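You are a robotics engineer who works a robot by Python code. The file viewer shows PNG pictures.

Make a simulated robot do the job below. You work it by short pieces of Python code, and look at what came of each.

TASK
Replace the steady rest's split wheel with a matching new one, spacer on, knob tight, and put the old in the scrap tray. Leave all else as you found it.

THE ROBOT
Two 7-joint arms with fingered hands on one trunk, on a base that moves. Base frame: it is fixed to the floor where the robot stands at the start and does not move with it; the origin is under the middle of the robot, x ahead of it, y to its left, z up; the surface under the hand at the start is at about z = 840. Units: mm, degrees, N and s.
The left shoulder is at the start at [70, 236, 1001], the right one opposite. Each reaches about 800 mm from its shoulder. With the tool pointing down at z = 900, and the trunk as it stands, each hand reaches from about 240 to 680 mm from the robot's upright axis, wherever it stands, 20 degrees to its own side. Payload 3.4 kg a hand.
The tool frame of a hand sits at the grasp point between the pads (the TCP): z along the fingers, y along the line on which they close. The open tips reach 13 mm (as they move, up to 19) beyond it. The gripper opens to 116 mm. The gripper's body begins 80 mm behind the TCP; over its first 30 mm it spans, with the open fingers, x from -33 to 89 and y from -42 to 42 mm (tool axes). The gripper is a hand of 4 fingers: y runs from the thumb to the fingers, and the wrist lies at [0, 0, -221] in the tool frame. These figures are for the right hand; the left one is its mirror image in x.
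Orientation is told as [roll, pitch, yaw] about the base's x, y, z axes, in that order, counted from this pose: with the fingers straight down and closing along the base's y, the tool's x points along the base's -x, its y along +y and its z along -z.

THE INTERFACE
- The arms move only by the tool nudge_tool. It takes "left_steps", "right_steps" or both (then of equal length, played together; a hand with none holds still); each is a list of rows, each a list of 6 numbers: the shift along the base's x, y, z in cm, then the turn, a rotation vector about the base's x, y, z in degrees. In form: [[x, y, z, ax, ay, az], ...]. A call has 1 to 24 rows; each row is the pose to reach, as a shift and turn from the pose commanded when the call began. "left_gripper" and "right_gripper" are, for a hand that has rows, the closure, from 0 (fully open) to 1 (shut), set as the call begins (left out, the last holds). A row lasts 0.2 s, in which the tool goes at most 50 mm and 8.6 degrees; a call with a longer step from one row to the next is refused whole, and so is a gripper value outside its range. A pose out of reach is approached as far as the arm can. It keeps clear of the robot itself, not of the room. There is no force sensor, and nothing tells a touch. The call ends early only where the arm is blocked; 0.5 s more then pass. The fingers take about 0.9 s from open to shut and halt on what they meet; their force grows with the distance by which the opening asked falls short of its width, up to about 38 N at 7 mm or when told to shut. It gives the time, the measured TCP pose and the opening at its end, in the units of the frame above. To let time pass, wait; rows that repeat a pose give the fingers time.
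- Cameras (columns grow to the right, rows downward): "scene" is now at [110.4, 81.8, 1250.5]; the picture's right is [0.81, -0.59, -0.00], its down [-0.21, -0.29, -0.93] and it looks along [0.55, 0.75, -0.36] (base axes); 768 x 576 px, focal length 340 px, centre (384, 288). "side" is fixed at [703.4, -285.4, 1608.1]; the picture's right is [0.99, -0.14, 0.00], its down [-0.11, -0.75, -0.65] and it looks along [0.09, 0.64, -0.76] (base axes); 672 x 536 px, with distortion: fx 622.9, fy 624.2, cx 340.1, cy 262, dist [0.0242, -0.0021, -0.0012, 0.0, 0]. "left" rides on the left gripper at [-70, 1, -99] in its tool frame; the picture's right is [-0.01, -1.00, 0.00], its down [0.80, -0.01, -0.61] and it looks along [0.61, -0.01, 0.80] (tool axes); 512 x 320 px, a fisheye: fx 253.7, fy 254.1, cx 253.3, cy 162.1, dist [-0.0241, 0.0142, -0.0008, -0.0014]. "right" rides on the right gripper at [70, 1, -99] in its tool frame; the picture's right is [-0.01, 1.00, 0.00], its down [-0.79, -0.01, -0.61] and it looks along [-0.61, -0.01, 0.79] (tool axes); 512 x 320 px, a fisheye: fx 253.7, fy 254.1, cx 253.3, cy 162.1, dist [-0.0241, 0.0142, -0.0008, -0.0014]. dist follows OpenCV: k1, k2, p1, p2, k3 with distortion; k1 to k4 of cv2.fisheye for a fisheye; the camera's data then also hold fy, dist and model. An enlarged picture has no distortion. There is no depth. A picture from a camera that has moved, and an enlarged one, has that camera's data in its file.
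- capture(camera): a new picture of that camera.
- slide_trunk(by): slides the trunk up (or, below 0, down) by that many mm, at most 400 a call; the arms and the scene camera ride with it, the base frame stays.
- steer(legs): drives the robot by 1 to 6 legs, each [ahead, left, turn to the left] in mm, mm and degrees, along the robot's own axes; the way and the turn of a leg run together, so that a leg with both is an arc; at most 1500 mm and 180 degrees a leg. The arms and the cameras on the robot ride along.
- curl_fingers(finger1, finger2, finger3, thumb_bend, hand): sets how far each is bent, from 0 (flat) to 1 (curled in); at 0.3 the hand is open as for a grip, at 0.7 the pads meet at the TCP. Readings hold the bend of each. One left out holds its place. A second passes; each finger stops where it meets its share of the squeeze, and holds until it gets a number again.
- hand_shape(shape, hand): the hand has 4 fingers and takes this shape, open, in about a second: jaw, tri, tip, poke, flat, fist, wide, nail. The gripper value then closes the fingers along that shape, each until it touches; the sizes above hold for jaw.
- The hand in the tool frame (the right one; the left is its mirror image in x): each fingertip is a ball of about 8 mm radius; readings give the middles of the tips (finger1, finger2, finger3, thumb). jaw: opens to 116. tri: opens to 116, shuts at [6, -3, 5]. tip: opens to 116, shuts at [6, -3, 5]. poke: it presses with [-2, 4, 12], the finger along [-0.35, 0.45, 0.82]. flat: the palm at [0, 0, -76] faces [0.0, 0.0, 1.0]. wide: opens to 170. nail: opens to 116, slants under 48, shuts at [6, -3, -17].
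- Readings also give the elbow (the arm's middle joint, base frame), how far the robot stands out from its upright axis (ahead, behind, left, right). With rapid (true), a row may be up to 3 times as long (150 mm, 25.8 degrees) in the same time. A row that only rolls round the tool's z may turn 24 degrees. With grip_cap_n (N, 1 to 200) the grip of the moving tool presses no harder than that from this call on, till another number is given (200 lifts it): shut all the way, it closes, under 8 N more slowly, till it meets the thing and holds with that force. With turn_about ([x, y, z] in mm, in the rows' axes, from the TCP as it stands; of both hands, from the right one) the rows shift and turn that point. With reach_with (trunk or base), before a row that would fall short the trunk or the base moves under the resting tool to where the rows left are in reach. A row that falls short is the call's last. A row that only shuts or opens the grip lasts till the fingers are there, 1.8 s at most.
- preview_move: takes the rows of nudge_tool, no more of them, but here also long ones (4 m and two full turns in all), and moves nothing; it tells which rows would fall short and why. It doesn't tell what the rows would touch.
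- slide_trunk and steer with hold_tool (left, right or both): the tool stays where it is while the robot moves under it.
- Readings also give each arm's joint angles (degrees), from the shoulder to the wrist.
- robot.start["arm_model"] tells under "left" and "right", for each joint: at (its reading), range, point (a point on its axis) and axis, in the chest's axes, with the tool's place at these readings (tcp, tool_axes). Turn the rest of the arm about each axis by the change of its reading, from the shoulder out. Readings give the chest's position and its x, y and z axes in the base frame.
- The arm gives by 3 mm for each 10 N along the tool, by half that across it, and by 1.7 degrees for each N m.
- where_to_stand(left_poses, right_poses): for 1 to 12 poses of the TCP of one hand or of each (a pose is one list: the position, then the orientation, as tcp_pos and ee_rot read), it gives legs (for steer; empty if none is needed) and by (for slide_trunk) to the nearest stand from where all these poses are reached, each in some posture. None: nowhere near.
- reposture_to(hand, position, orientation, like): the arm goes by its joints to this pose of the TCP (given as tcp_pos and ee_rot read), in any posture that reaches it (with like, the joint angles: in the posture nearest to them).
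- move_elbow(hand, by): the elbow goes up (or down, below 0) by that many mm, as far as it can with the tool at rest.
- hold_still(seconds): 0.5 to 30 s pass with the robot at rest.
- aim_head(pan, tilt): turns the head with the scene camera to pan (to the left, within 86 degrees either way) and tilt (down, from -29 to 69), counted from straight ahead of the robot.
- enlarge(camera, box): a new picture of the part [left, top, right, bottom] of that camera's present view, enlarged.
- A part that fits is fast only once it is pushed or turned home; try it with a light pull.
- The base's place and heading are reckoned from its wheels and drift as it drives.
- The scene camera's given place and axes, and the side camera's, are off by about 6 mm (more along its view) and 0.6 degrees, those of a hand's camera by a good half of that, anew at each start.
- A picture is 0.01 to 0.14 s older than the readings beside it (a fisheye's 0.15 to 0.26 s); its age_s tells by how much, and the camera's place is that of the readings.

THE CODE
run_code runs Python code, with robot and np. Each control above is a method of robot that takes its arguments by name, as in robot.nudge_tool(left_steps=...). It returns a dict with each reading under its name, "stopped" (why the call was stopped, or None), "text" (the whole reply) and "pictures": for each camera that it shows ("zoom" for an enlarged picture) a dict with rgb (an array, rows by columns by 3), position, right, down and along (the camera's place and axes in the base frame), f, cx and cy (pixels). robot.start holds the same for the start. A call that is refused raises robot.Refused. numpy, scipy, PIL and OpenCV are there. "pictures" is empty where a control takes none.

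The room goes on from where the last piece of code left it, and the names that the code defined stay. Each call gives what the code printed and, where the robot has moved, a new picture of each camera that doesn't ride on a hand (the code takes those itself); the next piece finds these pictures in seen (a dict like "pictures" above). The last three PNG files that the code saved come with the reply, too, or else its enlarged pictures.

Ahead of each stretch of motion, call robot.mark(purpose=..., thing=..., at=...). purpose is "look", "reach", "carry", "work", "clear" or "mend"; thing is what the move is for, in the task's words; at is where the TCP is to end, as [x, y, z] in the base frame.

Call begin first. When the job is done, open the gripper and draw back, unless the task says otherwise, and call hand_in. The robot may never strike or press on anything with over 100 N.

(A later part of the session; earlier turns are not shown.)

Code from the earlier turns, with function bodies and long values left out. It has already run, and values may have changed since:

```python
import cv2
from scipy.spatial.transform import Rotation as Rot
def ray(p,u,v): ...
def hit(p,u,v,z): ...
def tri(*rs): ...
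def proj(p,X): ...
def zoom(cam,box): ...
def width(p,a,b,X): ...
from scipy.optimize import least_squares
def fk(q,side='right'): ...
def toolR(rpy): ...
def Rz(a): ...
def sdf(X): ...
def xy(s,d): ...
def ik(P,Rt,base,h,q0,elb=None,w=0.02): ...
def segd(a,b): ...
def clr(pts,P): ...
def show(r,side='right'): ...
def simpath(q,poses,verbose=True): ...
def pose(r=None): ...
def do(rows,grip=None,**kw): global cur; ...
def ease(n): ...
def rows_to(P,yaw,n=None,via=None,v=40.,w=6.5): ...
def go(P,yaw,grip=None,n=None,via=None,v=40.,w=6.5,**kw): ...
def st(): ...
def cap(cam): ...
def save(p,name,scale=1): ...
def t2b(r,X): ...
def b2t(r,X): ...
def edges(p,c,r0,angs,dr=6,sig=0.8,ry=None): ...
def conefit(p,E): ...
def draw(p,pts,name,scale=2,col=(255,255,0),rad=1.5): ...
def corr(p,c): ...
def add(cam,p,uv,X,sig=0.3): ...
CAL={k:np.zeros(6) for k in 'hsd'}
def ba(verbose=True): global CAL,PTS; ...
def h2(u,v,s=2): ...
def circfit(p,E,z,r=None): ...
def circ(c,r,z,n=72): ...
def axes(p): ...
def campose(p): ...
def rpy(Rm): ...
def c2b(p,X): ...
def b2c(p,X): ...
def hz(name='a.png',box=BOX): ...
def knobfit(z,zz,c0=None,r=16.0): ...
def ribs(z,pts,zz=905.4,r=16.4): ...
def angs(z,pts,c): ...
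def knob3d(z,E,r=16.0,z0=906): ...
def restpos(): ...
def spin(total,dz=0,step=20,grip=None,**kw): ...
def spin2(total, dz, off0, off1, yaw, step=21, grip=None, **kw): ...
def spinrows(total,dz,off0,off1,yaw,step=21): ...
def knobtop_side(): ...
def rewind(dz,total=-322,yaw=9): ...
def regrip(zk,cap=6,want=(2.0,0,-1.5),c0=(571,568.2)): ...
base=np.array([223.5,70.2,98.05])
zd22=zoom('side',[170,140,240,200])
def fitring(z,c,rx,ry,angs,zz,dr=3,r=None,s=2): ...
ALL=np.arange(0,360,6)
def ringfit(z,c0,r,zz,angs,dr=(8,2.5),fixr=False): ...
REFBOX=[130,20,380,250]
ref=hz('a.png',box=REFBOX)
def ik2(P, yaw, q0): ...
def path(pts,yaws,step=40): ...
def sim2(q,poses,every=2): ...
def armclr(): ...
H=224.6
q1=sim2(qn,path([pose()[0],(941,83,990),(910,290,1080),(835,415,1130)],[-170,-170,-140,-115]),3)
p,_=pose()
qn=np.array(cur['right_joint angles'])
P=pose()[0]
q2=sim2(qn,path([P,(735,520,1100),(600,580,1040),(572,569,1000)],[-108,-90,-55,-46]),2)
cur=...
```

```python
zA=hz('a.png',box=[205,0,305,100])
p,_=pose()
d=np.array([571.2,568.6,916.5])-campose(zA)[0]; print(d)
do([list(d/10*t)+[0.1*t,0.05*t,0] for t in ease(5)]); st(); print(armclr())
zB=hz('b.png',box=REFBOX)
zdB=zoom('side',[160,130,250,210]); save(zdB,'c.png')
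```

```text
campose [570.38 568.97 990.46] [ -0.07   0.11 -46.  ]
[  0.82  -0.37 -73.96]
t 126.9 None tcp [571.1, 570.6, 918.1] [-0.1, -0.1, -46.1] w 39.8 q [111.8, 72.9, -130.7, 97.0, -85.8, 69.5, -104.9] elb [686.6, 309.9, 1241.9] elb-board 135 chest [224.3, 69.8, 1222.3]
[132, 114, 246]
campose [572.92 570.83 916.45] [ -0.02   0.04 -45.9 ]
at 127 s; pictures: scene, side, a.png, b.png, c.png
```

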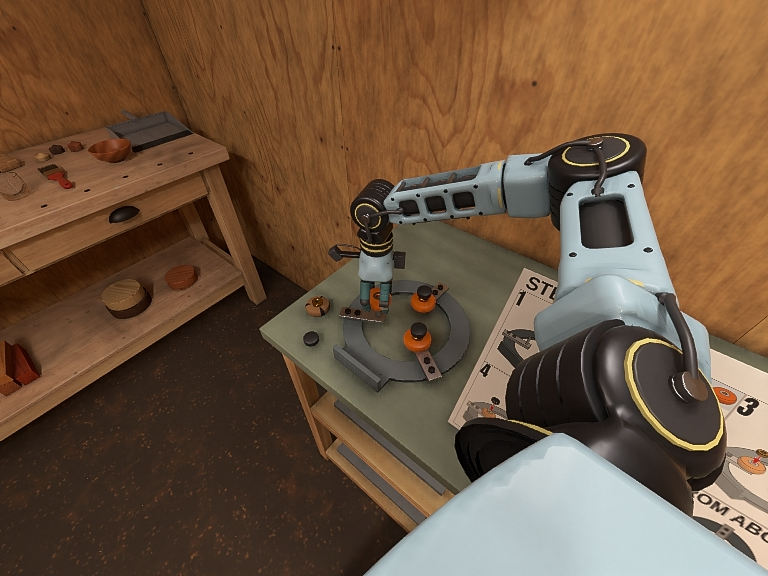

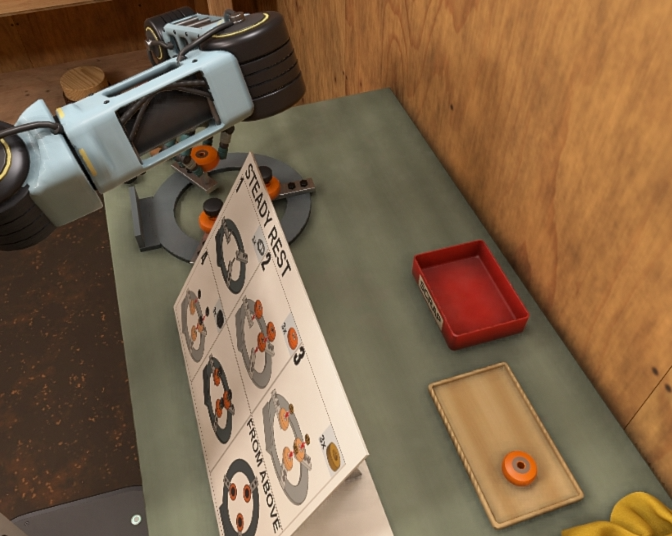

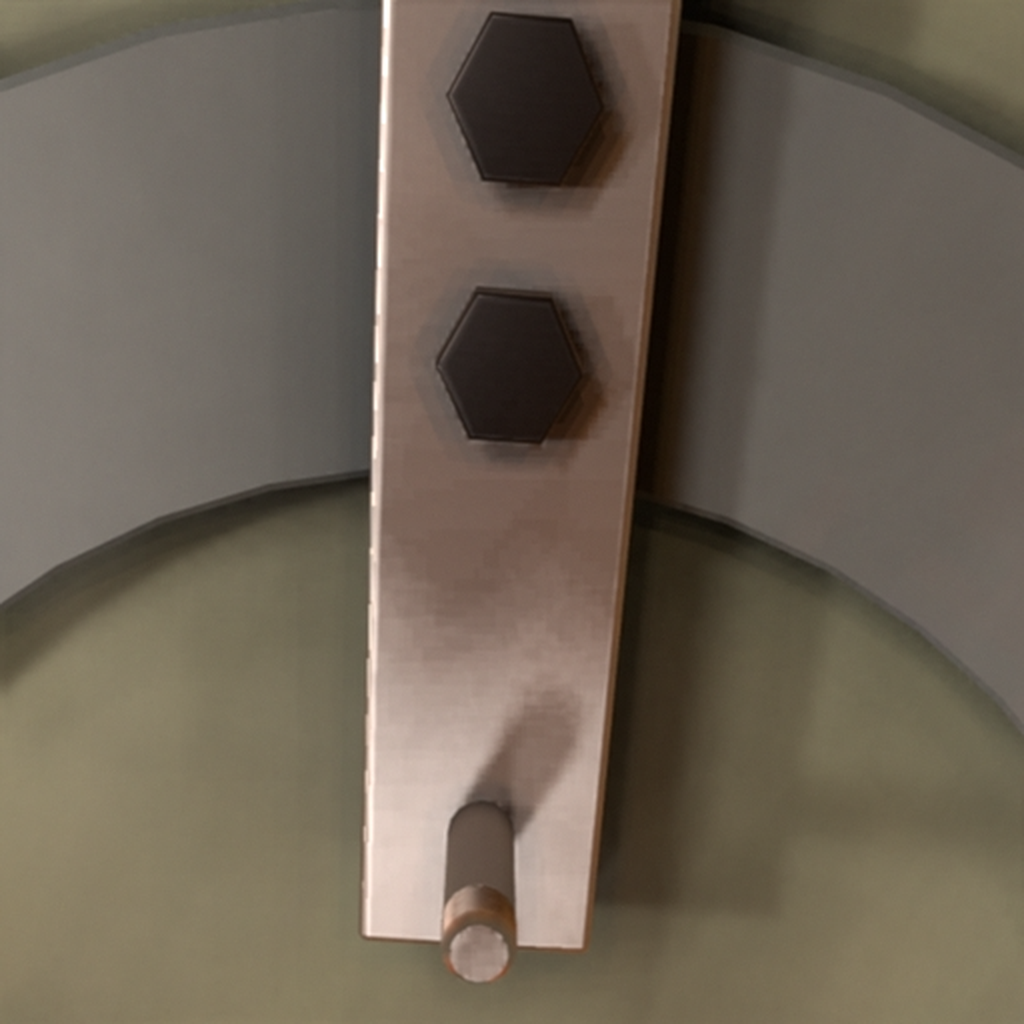

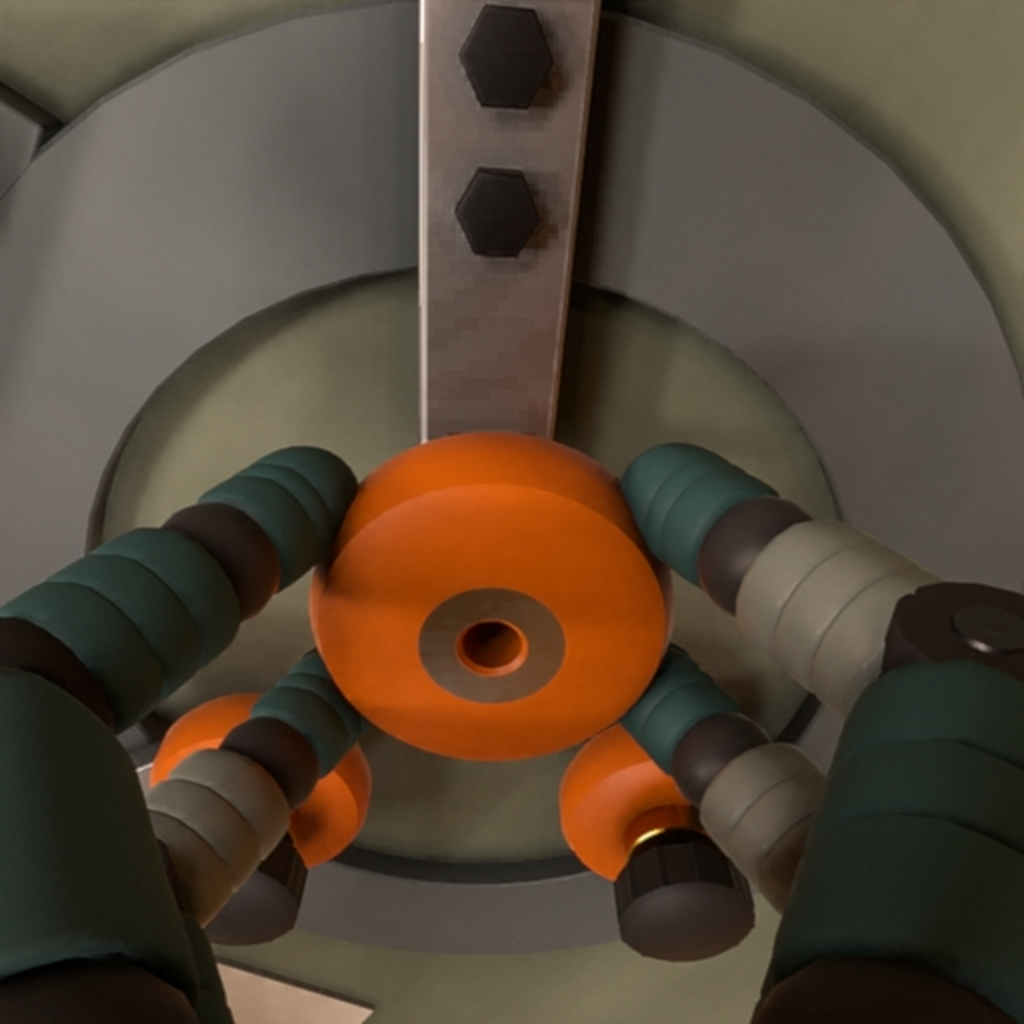

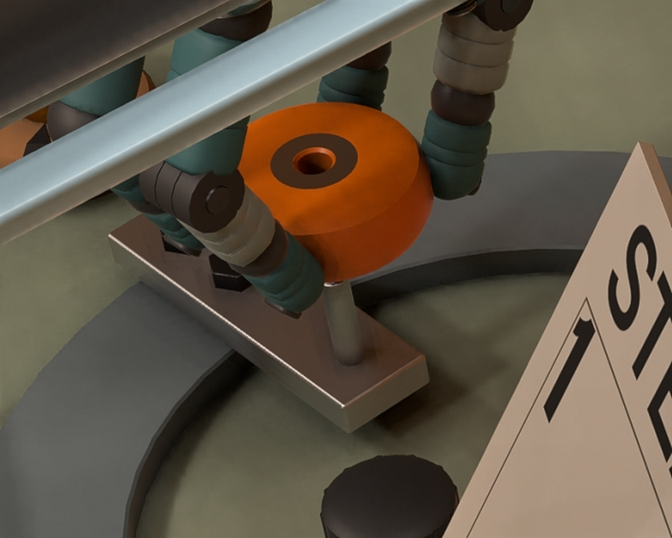

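```python
def blob(z,c,r,thr=None,s=2):
    u,v=h2(*c,s); g=z['rgb'].astype(float).mean(2); r=r/s
    E=edges(z,(u,v),r,np.arange(0,360,4),dr=r*0.25)
    m=cv2.moments(E.astype(np.float32)); return np.array([m['m10']/m['m00'],m['m01']/m['m00']])
def feats(z,guess):
    return [blob(z,guess[0],50),blob(z,guess[1],44),np.array(h2(*guess[2])),np.array(h2(*guess[3]))]
Fz=[863,863,846.5,906.6]
Fref=feats(ref,[(520,57),(509,221),(53,128),(703,992)]); Fnow=feats(zB,[(506,57),(497,214),(63,124),(688,961)])
print(np.array(Fref)*2,np.array(Fnow)*2)
pr=corr(ref,CAL['h']); FW=np.array([hit(pr,*f,zz) for f,zz in zip(Fref,Fz)]); print(FW)
def relpose(z,F,FW,sig=(0.15,0.15,0.5,0.5),rs=0.15):
    pc=corr(z,CAL['h'])
    def cam(x):
        q=dict(pc); Rr=Rot.from_rotvec(np.radians(x[3:])).as_matrix(); q['position']=pc['position']+x[:3]
        for k in ('right','down','along'): q[k]=Rr@pc[k]
        return q
    def f(x):
        q=cam(x); r=[]
        for uv,X,s in zip(F,FW,sig):
            o,d=ray(q,*uv); r+=list(np.cross(X-o,d)/s)
        return np.r_[r,x[:3]/2,x[3:]/rs]
    s=least_squares(f,np.zeros(6)); return cam(s.x),s.x
qB,x=relpose(zB,Fnow,FW); print('cam corr',x)
def outline(z,pcam,zz):
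    E=edges(z,h2(491,598),91,np.r_[np.arange(55,95,3),np.arange(235,305,3),np.arange(-8,8,3),np.arange(172,188,3)],dr=4,ry=82); return E
def hubpos(z,pcam,c,rx,ry,r,z0):
    E=edges(z,h2(*c),rx/2,ALL,dr=2.5,ry=ry/2); c=circfit(pcam,E,z0); zz=pcam['position'][2]-(pcam['position'][2]-z0)*r/c[2]; c=circfit(pcam,E,zz); return np.r_[c[:2],zz]
Sref=hubpos(ref,pr,(491,678),84,64,11.75,923); print('ref spacer top',Sref)
Hn=hubpos(zB,qB,(492,646),73,57,11.0,923); print('hub now',Hn)
# outline comparison at the same place in the hand
Er=outline(ref,pr,0); En=outline(zB,qB,0)
print('outline ref',circfit(pr,Er,campose(ref)[0][2]+0),'now',circfit(qB,En,campose(ref)[0][2]+qB['position'][2]-pr['position'][2]))
# stud from the picture above
FA=[blob(zA,(525,98),82),blob(zA,(510,369),73)]
qA,x=relpose(zA,FA,FW[:2]); print(x,'stud tip',hit(qA,*h2(478,953),897.5),'base',hit(qA,*h2(481,833),858))
dc=corr(zdB,CAL['d']); print('side: hub',hit(dc,314,160,Hn[2]),'stud base',hit(dc,348.5,355,858),'tip',hit(corr(zd22,CAL['d']),326,243,897.5))
```

```text
[[521.43  56.39]
 [509.76 218.87]
 [ 52.5  127.5 ]
 [702.5  991.5 ]] [[507.88  57.87]
 [499.02 212.26]
 [ 62.5  123.5 ]
 [687.5  960.5 ]]
[[527.21 622.39 863.  ]
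 [541.01 605.35 863.  ]
 [476.2  559.85 846.5 ]
 [684.76 520.48 906.6 ]]
cam corr [-0.2  -0.6   0.38  0.01 -0.   -0.11]
ref spacer top [571.27 568.42 924.48]
hub now [573.17 569.49 923.28]
outline ref [572.   567.79  30.76] now [573.07 569.85  30.9 ]
[-0.67  0.24  0.35  0.    0.01 -0.03] stud tip [571.12 567.97 897.5 ] base [571.84 567.43 858.  ]
side: hub [572.14 570.47 923.28] stud base [570.08 569.96 858.  ] tip [571.48 566.2  897.5 ]
at 127 s; pictures: none, as the robot has not moved
```

```python
do([[-0.16,-0.16,-0.05,0,0,0],[-0.16,-0.16,-0.2,0,0,0],[-0.16,-0.16,-0.5,0,0,0],[-0.16,-0.16,-0.8,0,0,0],[-0.16,-0.16,-1.0,0,0,0]]); st()
zC=hz('b.png',box=REFBOX)
zdC=zoom('side',[160,130,250,210]); save(zdC,'c.png')
```

```text
t 128.6 None tcp [568.7, 568.5, 908.6] [0.0, -0.1, -46.1] w 39.8 q [103.7, 73.8, -122.8, 97.2, -88.6, 70.0, -103.9] elb [683.7, 306.9, 1233.9] elb-board 126 chest [223.6, 70.4, 1225.1]
campose [570.47 569.43 908.22] [  0.12   0.14 -46.01]
at 129 s; pictures: scene, side, b.png, c.png
```

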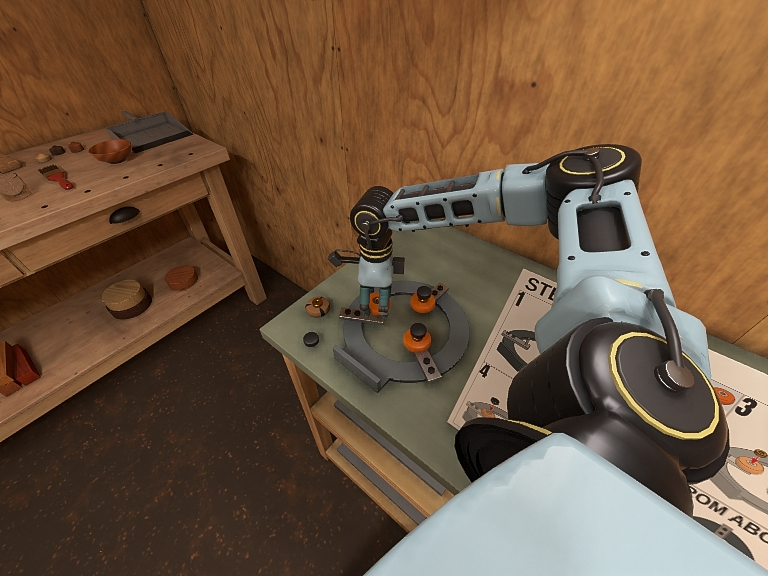

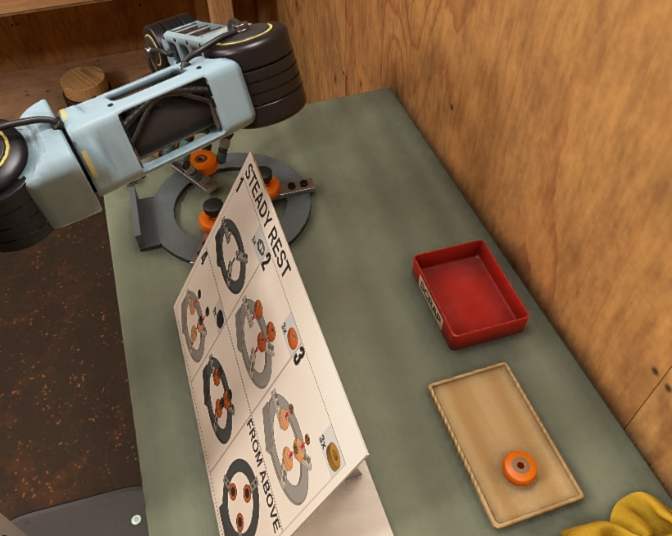

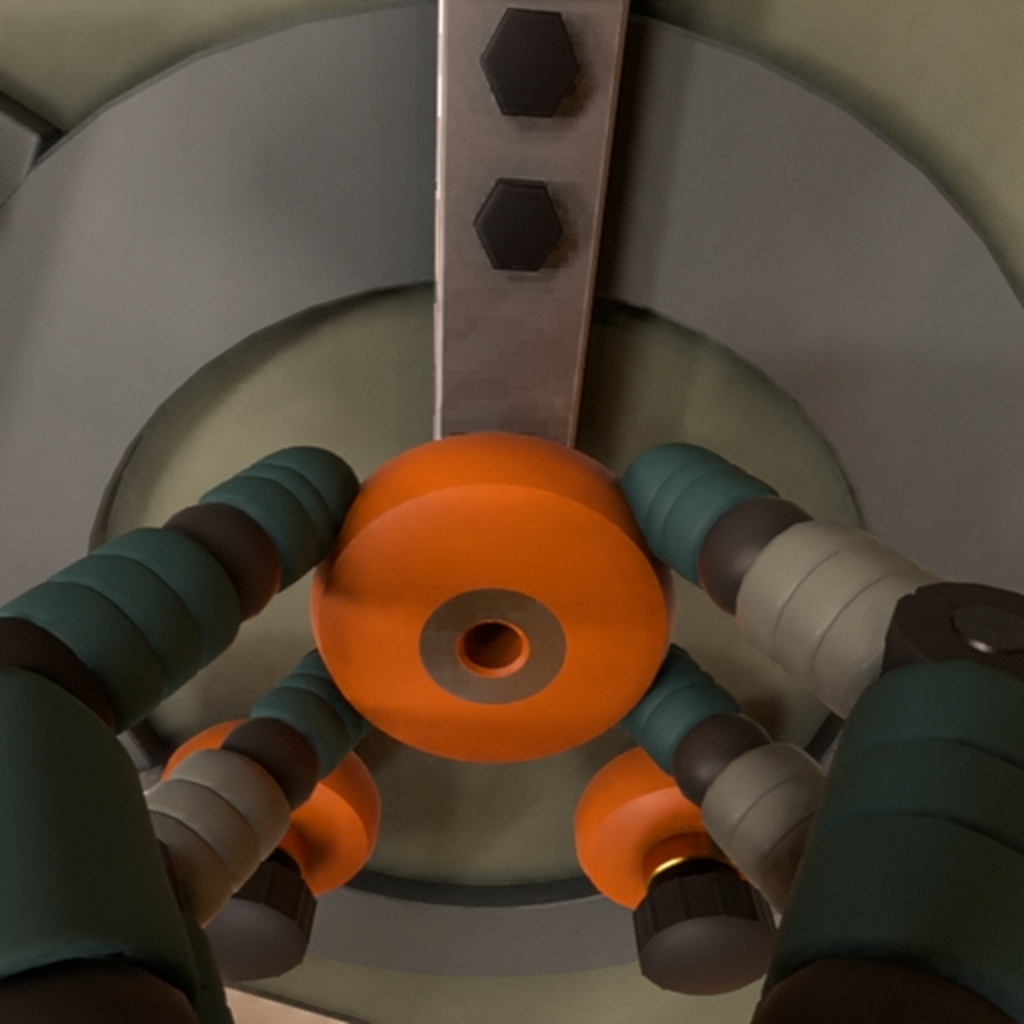

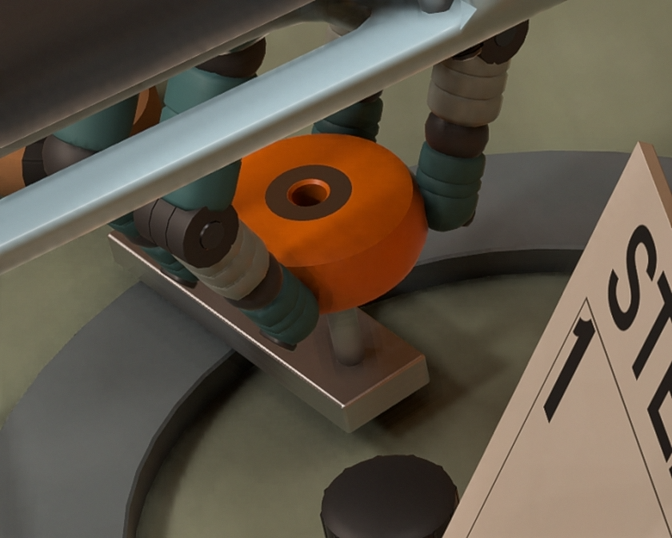

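```python
z0=campose(zC)[0][2]
do([[0.07,0.07,-0.1,0,0,0],[0.07,0.07,-0.4,0,0,0],[0.07,0.07,-0.8,0,0,0]]); st()
zD=hz('b.png',box=REFBOX)
if z0-campose(zD)[0][2]>5.5:
    do([[0,0,-0.6,0,0,0],[0,0,-1.3,0,0,0],[0,0,-2.0,0,0,0],[0,0,-2.4,0,0,0],[0,0,-2.7,0,0,0]]); st(); print(armclr())
    zD=hz('b.png',box=[150,75,360,250])
zdD=zoom('side',[160,130,250,210]); save(zdD,'c.png'); print(restpos().ravel())
```

```text
t 129.8 None tcp [568.7, 569.6, 899.1] [0.0, 0.1, -45.9] w 39.8 q [102.4, 73.2, -123.2, 96.2, -88.5, 68.4, -104.4] elb [686.4, 309.4, 1229.6] elb-board 122 chest [223.5, 70.9, 1225.1]
campose [570.62 569.55 897.69] [ -0.09   0.09 -45.84]
t 131.5 None tcp [569.2, 568.6, 874.6] [-0.1, 0.1, -46.0] w 39.8 q [98.6, 71.2, -123.7, 93.9, -88.7, 64.2, -104.4] elb [682.0, 315.3, 1227.1] elb-board 120 chest [223.6, 70.0, 1225.2]
[118, 96, 246]
campose [570.7  567.97 873.42] [ -0.04   0.15 -45.97]
[ 12.97 -10.11   9.14   0.13]
at 131 s; pictures: scene, side, b.png, c.png
```

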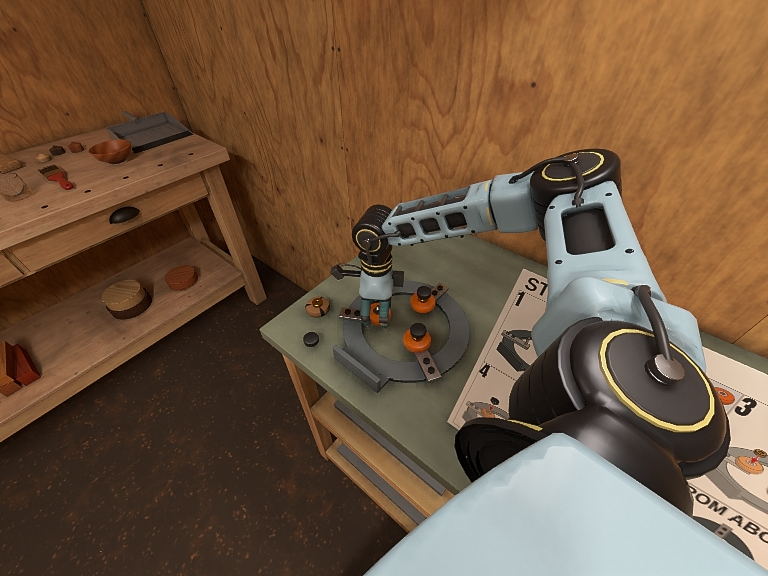

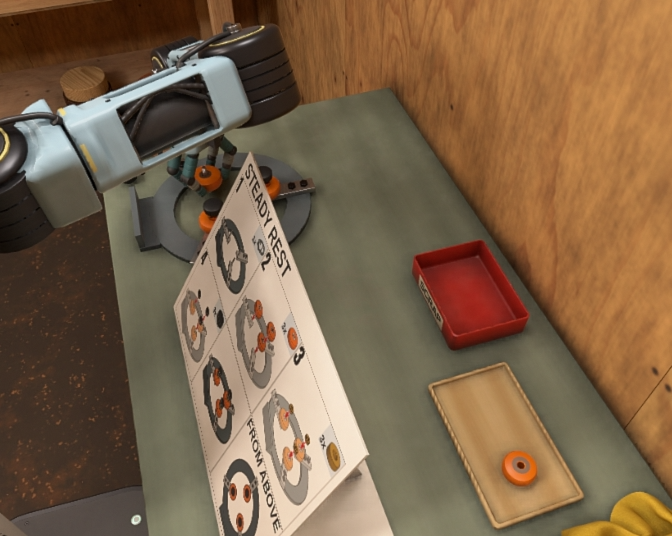

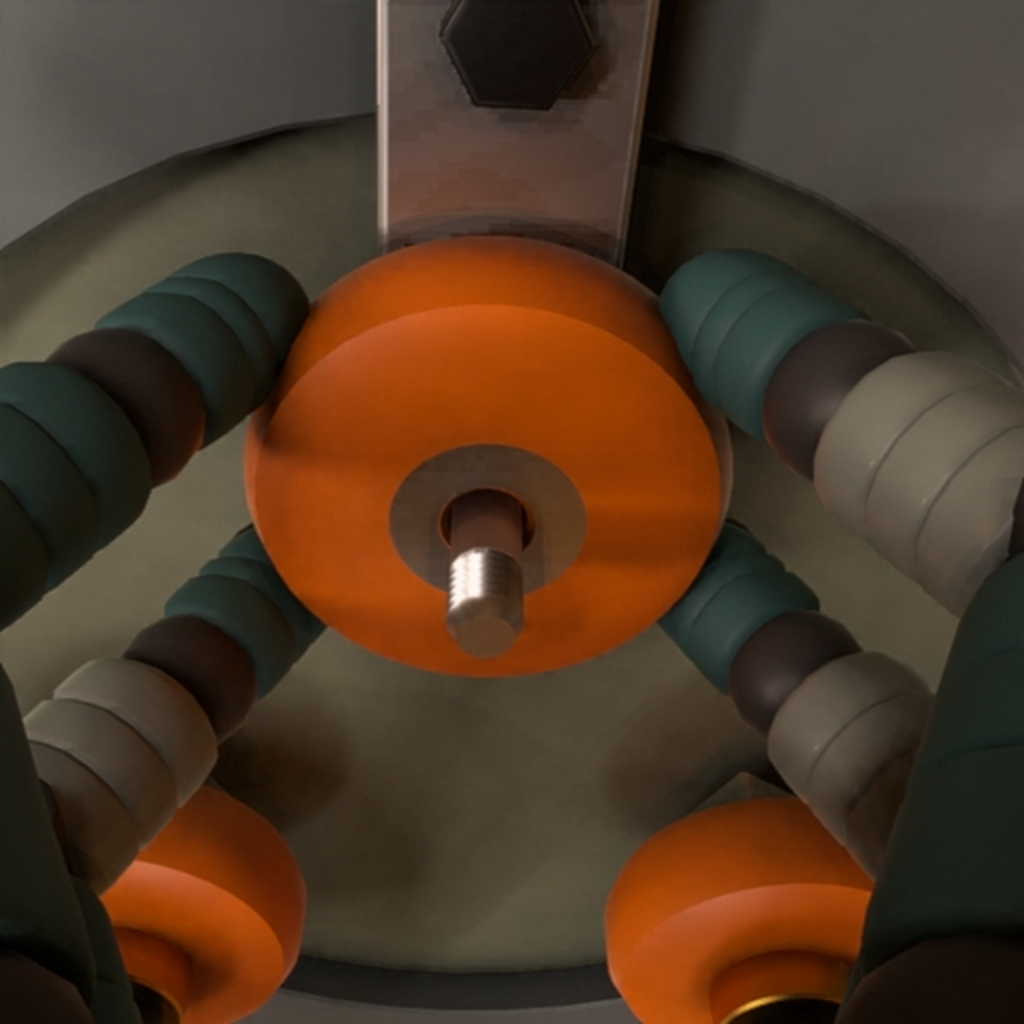

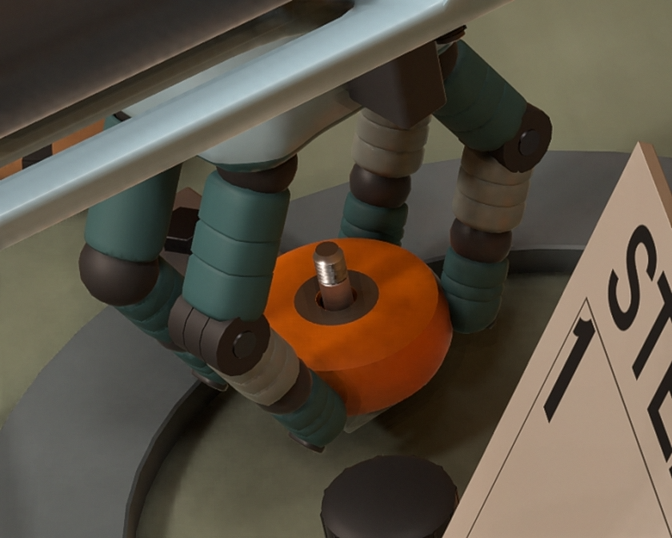

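```python
robot.mark(purpose='clear',thing='new wheel',at=[571,568,930])
do([[0,0,0.2,0,0,0]]*3,grip=1-60/116); st()
zE=hz(None,box=[150,75,360,250])
robot.mark(purpose='reach',thing='spacer',at=[477,673,855])
p,_=pose()
go((477,673,915),-46,via=[p+[0,0,62],(490,660,940)],v=32)
cur=robot.hand_shape(shape='nail',hand='right'); st(); print(cur['right_fingertips'],cur['right_bend'])
zF=hz('a.png',box=REFBOX)
zdF=zoom('side',[170,140,240,200]); save(zdF,'c.png')
```

```text
t 132.5 None tcp [569.0, 571.2, 874.2] [-0.1, 0.1, -45.9] w 60.0 q [98.8, 71.4, -123.7, 94.3, -88.9, 64.4, -104.2] elb [682.0, 315.3, 1227.1] elb-board 120 chest [224.2, 69.2, 1224.7]
campose [569.27 568.7  873.59] [ -0.06   0.17 -45.95]
t 134.7 None tcp [476.1, 671.7, 916.9] [0.2, -0.2, -45.9] w 59.3 q [94.6, 45.9, -114.2, 70.0, -79.7, 71.5, -104.3] elb [595.0, 402.3, 1229.6] elb-board 155 chest [223.8, 69.7, 1224.7]
t 135.6 None tcp [476.1, 671.9, 917.0] [0.3, -0.2, -45.9] w 113.7 q [94.6, 45.9, -114.2, 70.1, -79.8, 71.5, -104.2] elb [595.0, 402.3, 1229.6] elb-board 155 chest [224.5, 71.5, 1223.6]
[[19.2, 65.4, 5.5], [-19.0, 65.0, 4.5], [-18.4, -65.2, 5.0], [18.2, -65.2, 4.6]] [0.31, 0.3, 0.3, 0.31]
campose [476.84 670.44 915.29] [  0.32  -0.08 -45.85]
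at 136 s; pictures: scene, side, a.png, c.png
```

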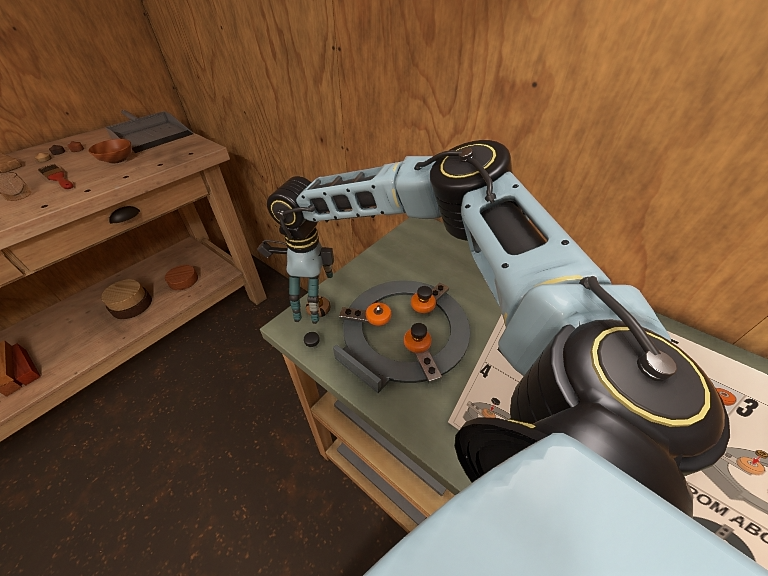

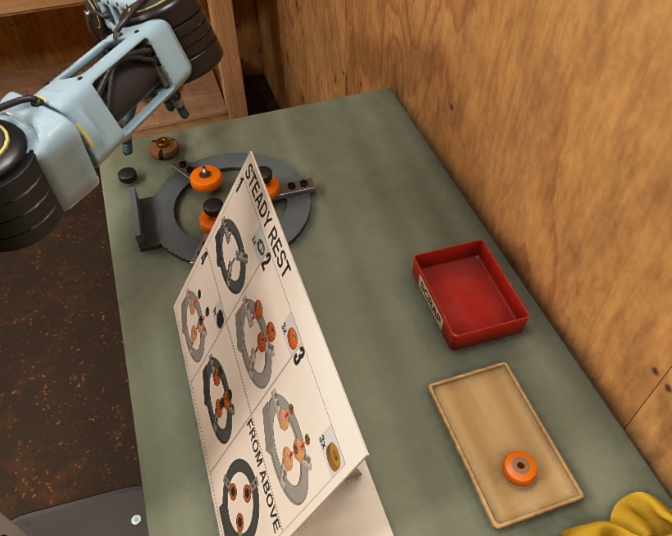

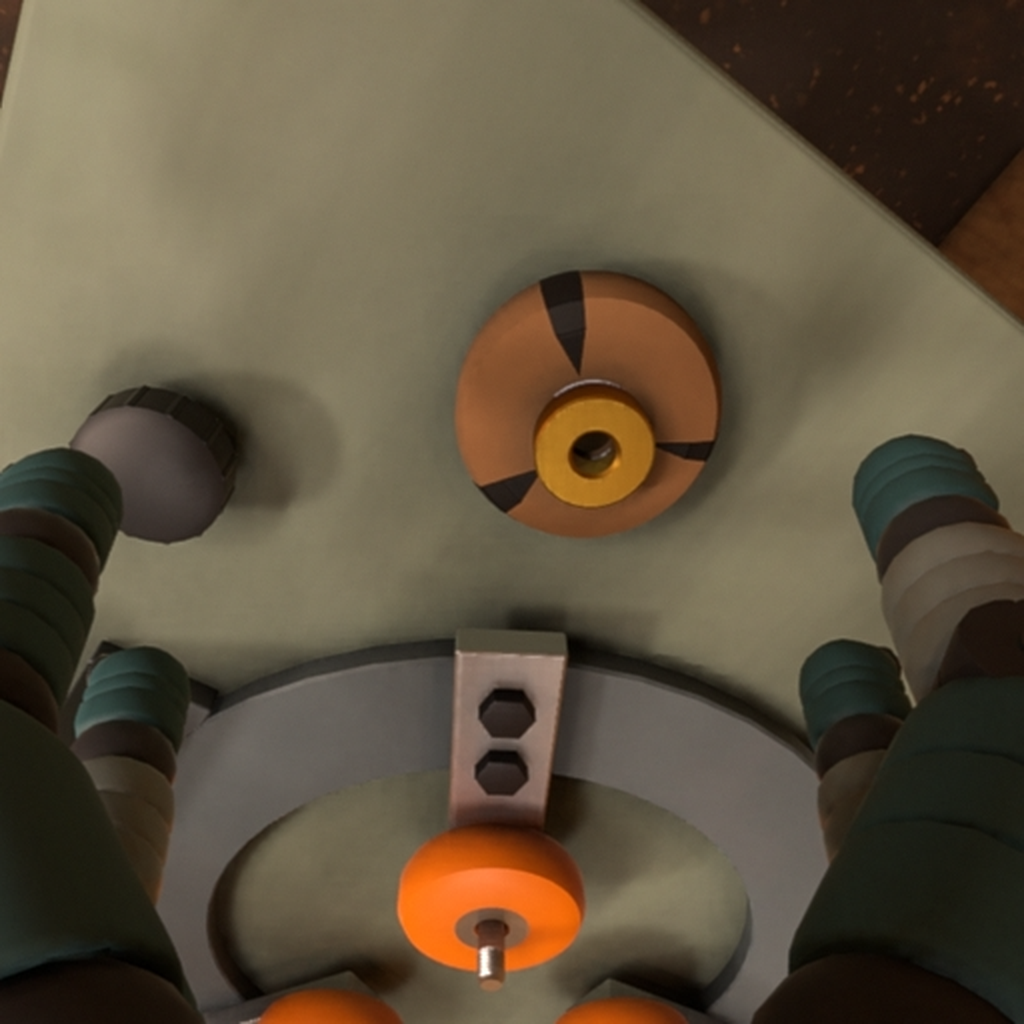

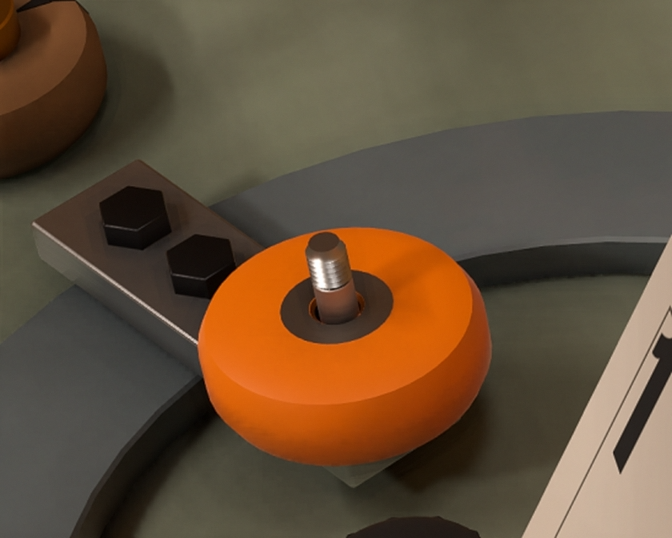

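```python
c,E=fitring(zF,(595,448),60,58,ALL,867,dr=2); print(c,knob3d(zF,E,r=11.7,z0=867))
SP=c[:2]
P,Rm=campose(zF); d=np.r_[SP,0]-P-toolR([0,0,-46])@[19,0,0]; d[2]=888-P[2]; print(d)
do([list(d/10*t)+[-0.3*t,0.1*t,0] for t in ease(5)],grip=1-34/116,grip_cap_n=15); st(); print(cur['right_fingertips'],cur['right_bend'])
zG=hz('a.png',box=[150,55,360,250])
zsG=zoom('scene',[280,270,360,330]); save(zsG,'b.png')
zdG=zoom('side',[120,90,215,175]); save(zdG,'c.png')
```

```text
[487.86 688.05  11.8 ] (array([487.31, 688.39, 868.34]), array([ 5.65, 19.76, 47.06]))
[ 24.22   3.95 -27.29]
t 137.2 None tcp [500.8, 673.8, 888.8] [0.2, -0.3, -45.9] w 34.0 q [90.6, 46.0, -114.1, 65.0, -79.4, 68.8, -109.0] elb [594.3, 404.1, 1215.2] elb-board 145 chest [224.5, 71.5, 1223.6]
[[18.8, 25.1, -17.0], [-19.0, 25.4, -17.1], [-19.1, -24.9, -15.6], [18.1, -23.7, -16.9]] [0.62, 0.62, 0.61, 0.48]
campose [501.43 674.84 887.35] [  0.16  -0.12 -45.91]
at 137 s; pictures: scene, side, a.png, b.png, c.png
```

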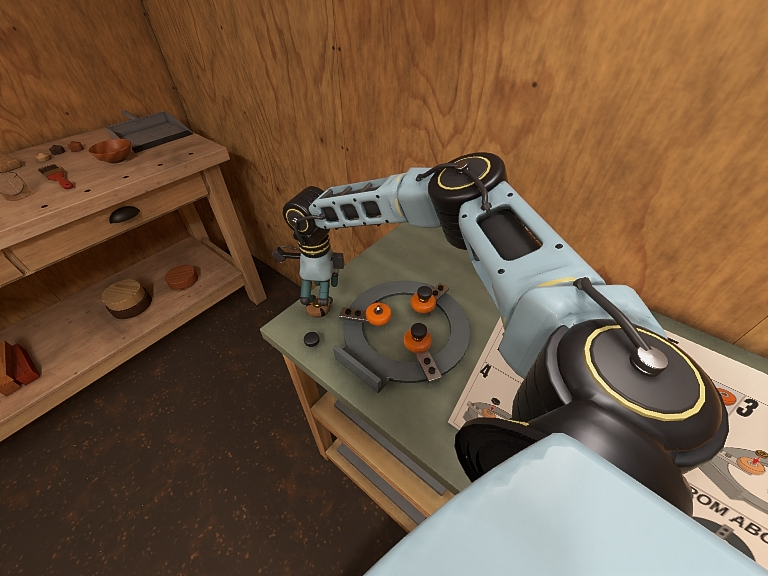

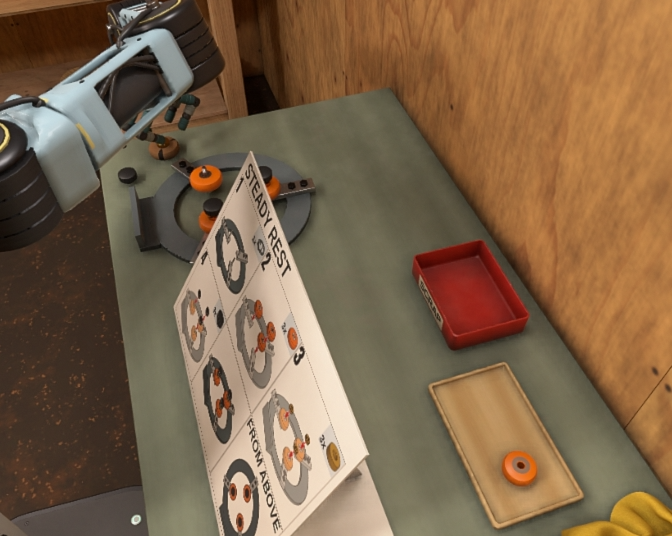

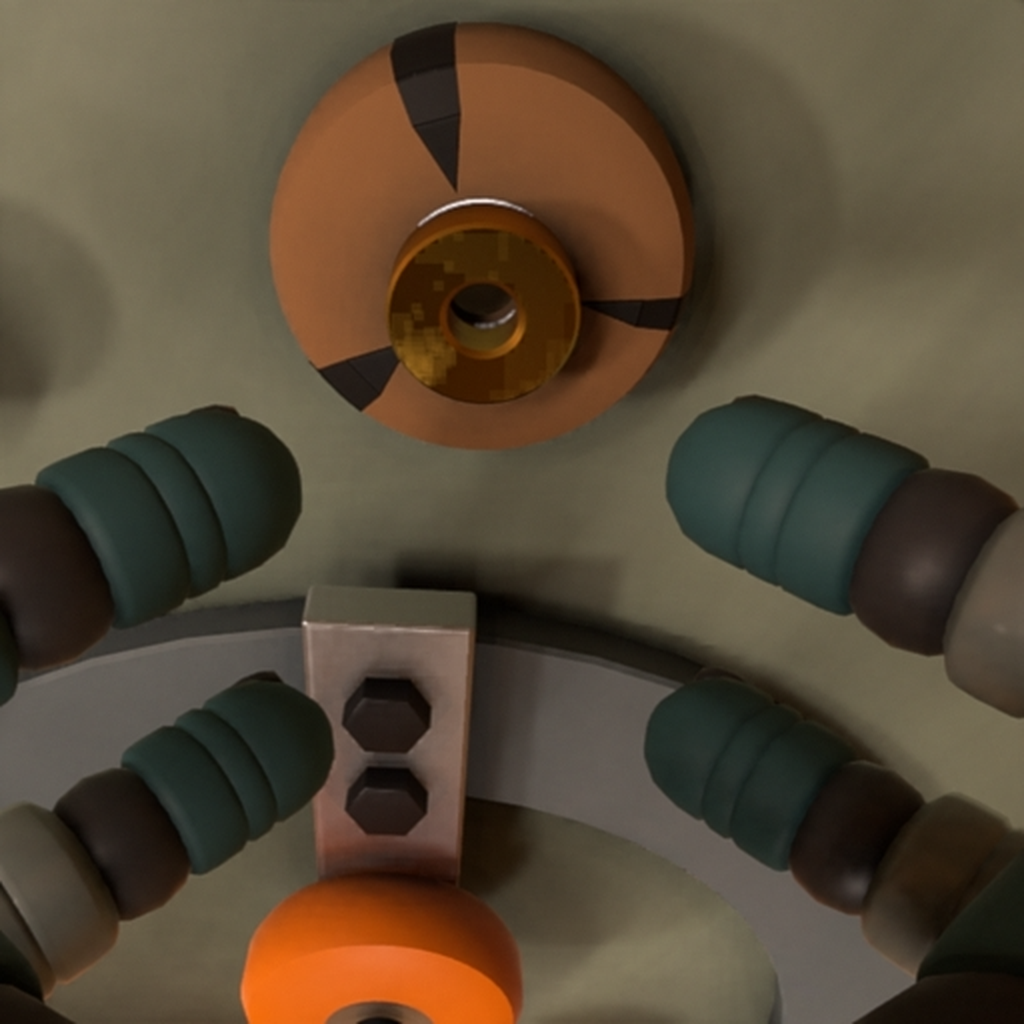

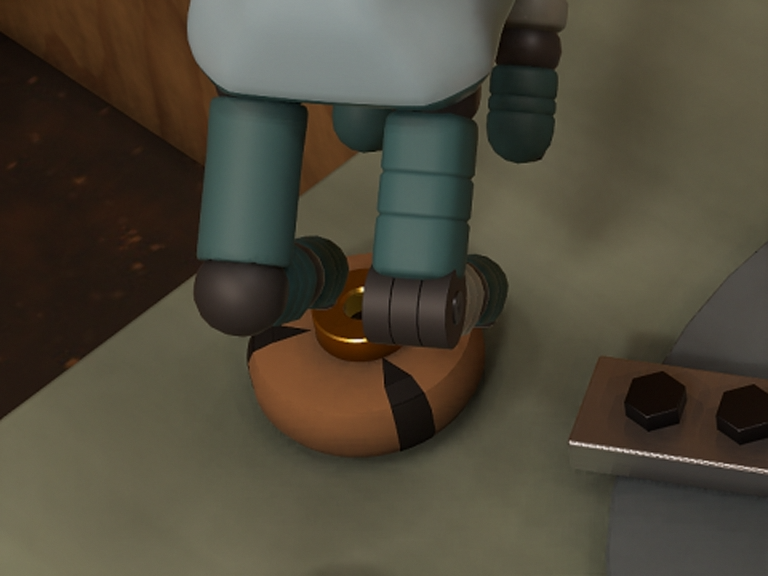

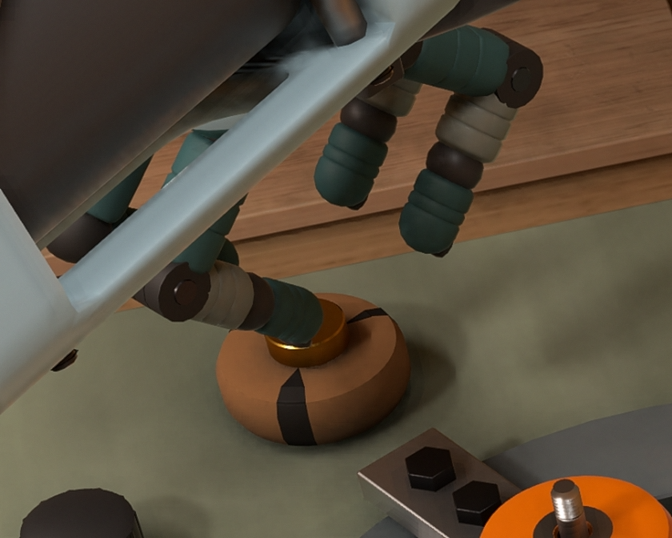

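```python
c,E=fitring(zG,(485,314),97,90,ALL,867.5,dr=2); Xt=b2c(zG,[c[0],c[1],867.5])[0]; print(c,Xt,knob3d(zG,E,r=11.7,z0=867))
P,Rm=campose(zG); d=Rm@np.r_[Xt[:2]-[19.2,0],0]; d[2]=856-P[2]; print(d)
do([list(d/10*t)+[0,0,0] for t in ease(4)],grip=1-30/116); st(); print(cur['right_fingertips'])
SBOX=[185,70,325,200]
zH=hz('a.png',box=SBOX)
zsH=zoom('scene',[290,280,350,325]); save(zsH,'b.png')
zdH=zoom('side',[130,115,200,175]); save(zdH,'c.png')
```

```text
[488.31 688.17  11.72] [18.75 -0.21 19.81] (array([488.24, 688.25, 867.73]), array([18.86, -0.2 , 19.58]))
[  0.17  -0.47 -31.35]
t 138.5 None tcp [501.7, 675.8, 857.2] [0.1, -0.2, -45.9] w 30.0 q [86.2, 43.7, -113.9, 61.0, -79.2, 65.6, -110.5] elb [587.0, 405.9, 1198.2] elb-board 138 chest [224.6, 71.5, 1223.6]
[[19.4, 23.2, -18.2], [-19.1, 22.7, -17.0], [-18.8, -22.5, -18.2], [18.3, -23.8, -16.8]]
campose [501.86 675.07 855.1 ] [  0.12  -0.16 -45.99]
at 139 s; pictures: scene, side, a.png, b.png, c.png
```

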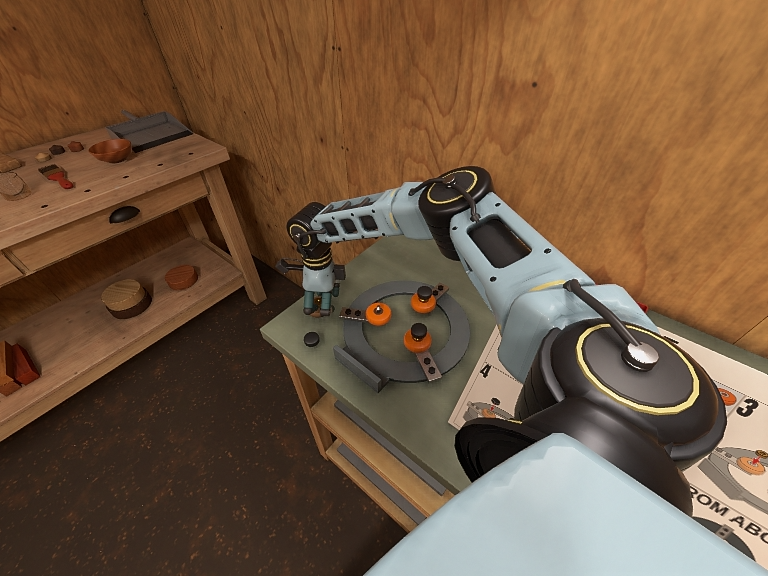

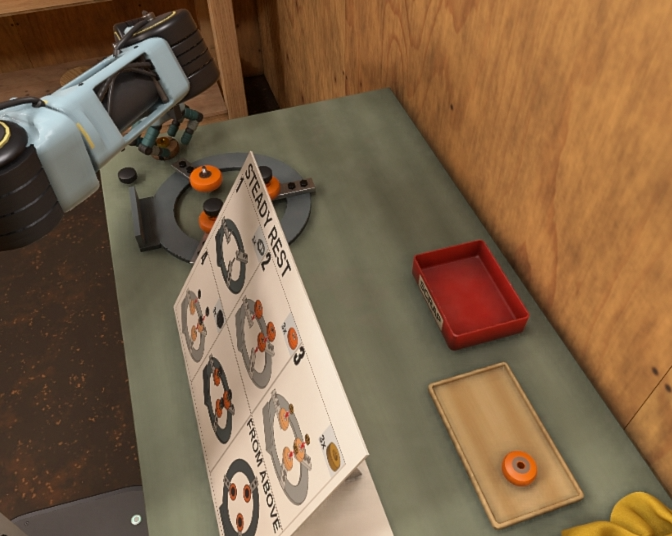

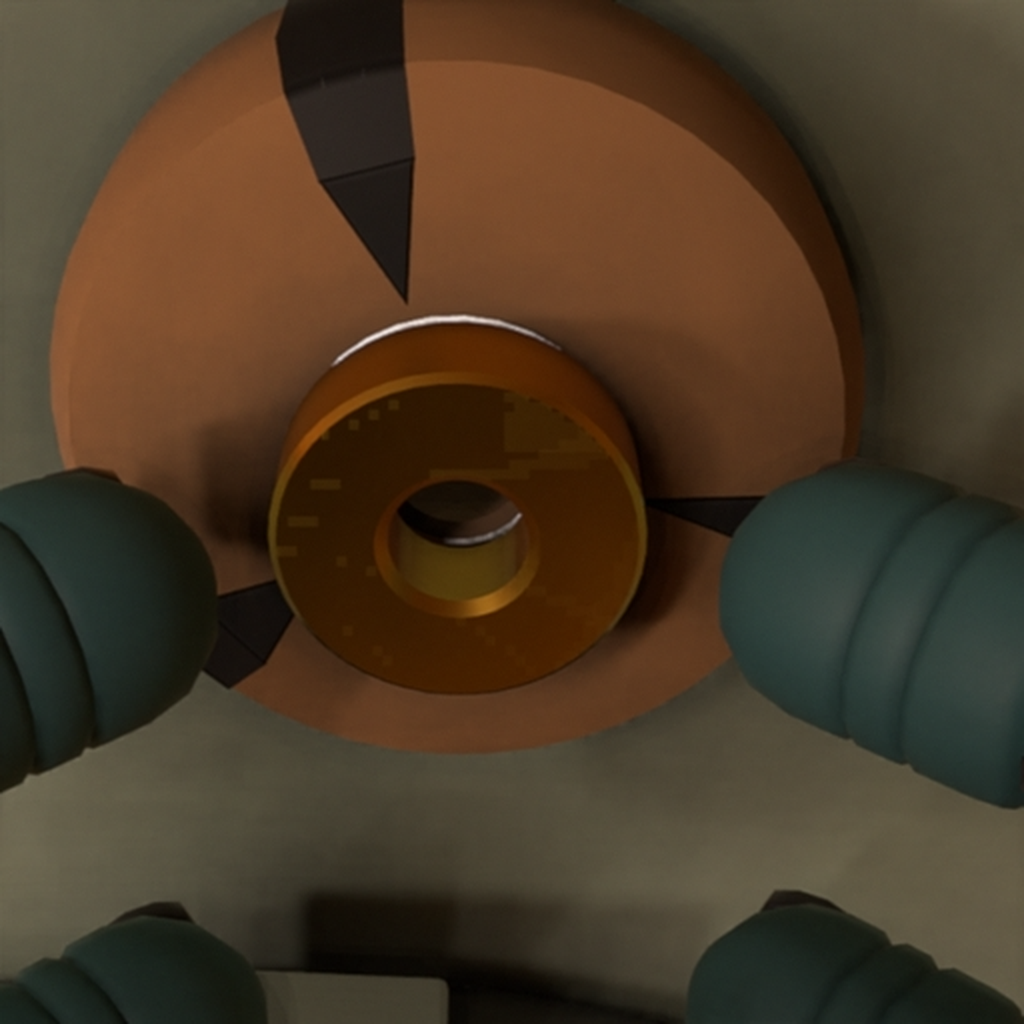

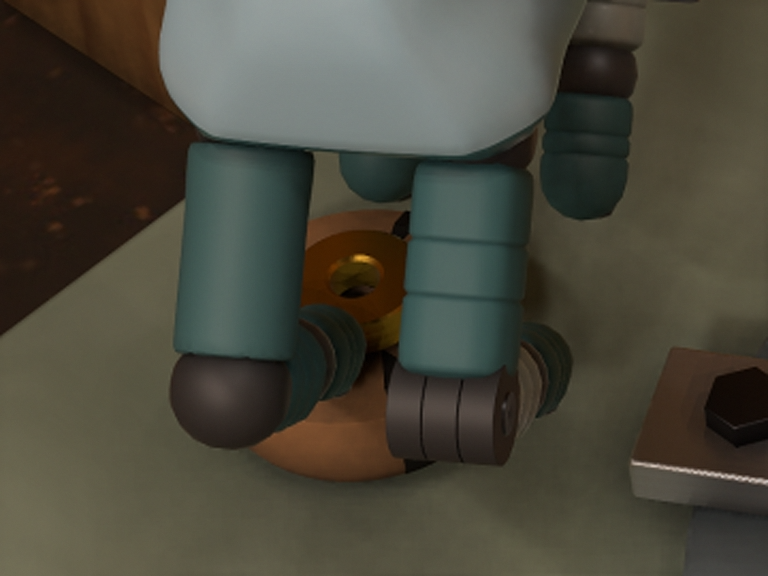

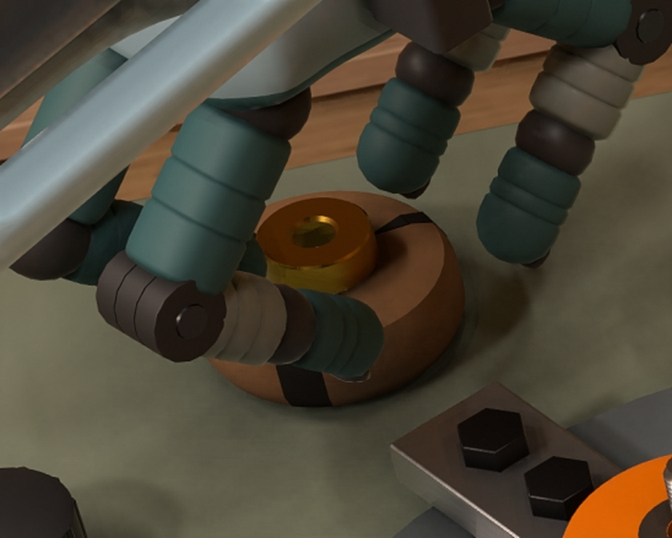

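```python
c,E=fitring(zH,(459,533),189,161,ALL,867.5,dr=2); X,Xt=knob3d(zH,E,r=11.7,z0=867); print(c,X,Xt)
pc=corr(zH,CAL['h']); TT=[]
for cc,an in (((853,595),np.arange(130,265,5)),((85,603),np.arange(-70,65,5))):
    Et=edges(zH,h2(*cc),66,an,dr=4); uv,al=conefit(zH,Et); o,dd=ray(pc,*uv); T=b2c(zH,o+dd*7.7/np.sin(al))[0]
    P,Rm=campose(zH); Tz=b2c(zH,hit(pc,*uv,P[2]+17))[0]; print('tip',T,Tz); TT.append(Tz)
mid=np.mean(TT,0); print(mid)
d=Rm@np.r_[Xt[:2]-mid[:2],0]; print(d)
```

```text
[488.   688.51  11.78] [487.75 688.8  868.11] [ 19.64  -0.58 -13.07]
tip [ 19.7   22.64 -19.48] [ 18.04  23.24 -17.  ]
tip [ 18.71 -22.63 -18.24] [ 17.95 -22.96 -17.1 ]
[ 18.     0.14 -17.05]
[-1.66  0.68 -0.01]
at 139 s; pictures: none, as the robot has not moved
```

```python
do([[-0.1,0,-0.3,0,0,0],[-0.1,0,-0.5,0,0,0]]); st()
robot.mark(purpose='carry',thing='spacer, onto the stud',at=[584.5,554.5,872])
do([[0,0,0,0,0,0]],grip=1.0,grip_cap_n=5); st(); print(cur['right_fingertips'])
zI=hz('a.png',box=SBOX)
zdI=zoom('side',[130,115,200,175]); save(zdI,'c.png')
```

```text
t 139.4 None tcp [502.1, 674.4, 852.8] [0.2, -0.1, -46.0] w 30.0 q [85.7, 43.6, -113.9, 60.9, -79.3, 65.1, -110.4] elb [587.8, 406.2, 1193.8] elb-board 135 chest [224.5, 71.3, 1223.6]
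t 140.6 None tcp [502.4, 674.6, 853.0] [0.2, -0.1, -46.0] w 13.4 q [85.7, 43.6, -113.9, 60.8, -79.3, 65.1, -110.5] elb [587.8, 406.2, 1193.8] elb-board 135 chest [224.5, 71.3, 1223.6]
[[18.4, 19.0, -17.4], [-19.0, 7.4, -17.2], [-19.0, -8.3, -16.7], [17.2, -18.1, -17.1]]
campose [501.73 675.   851.11] [  0.23  -0.01 -45.86]
at 141 s; pictures: scene, side, a.png, c.png
```

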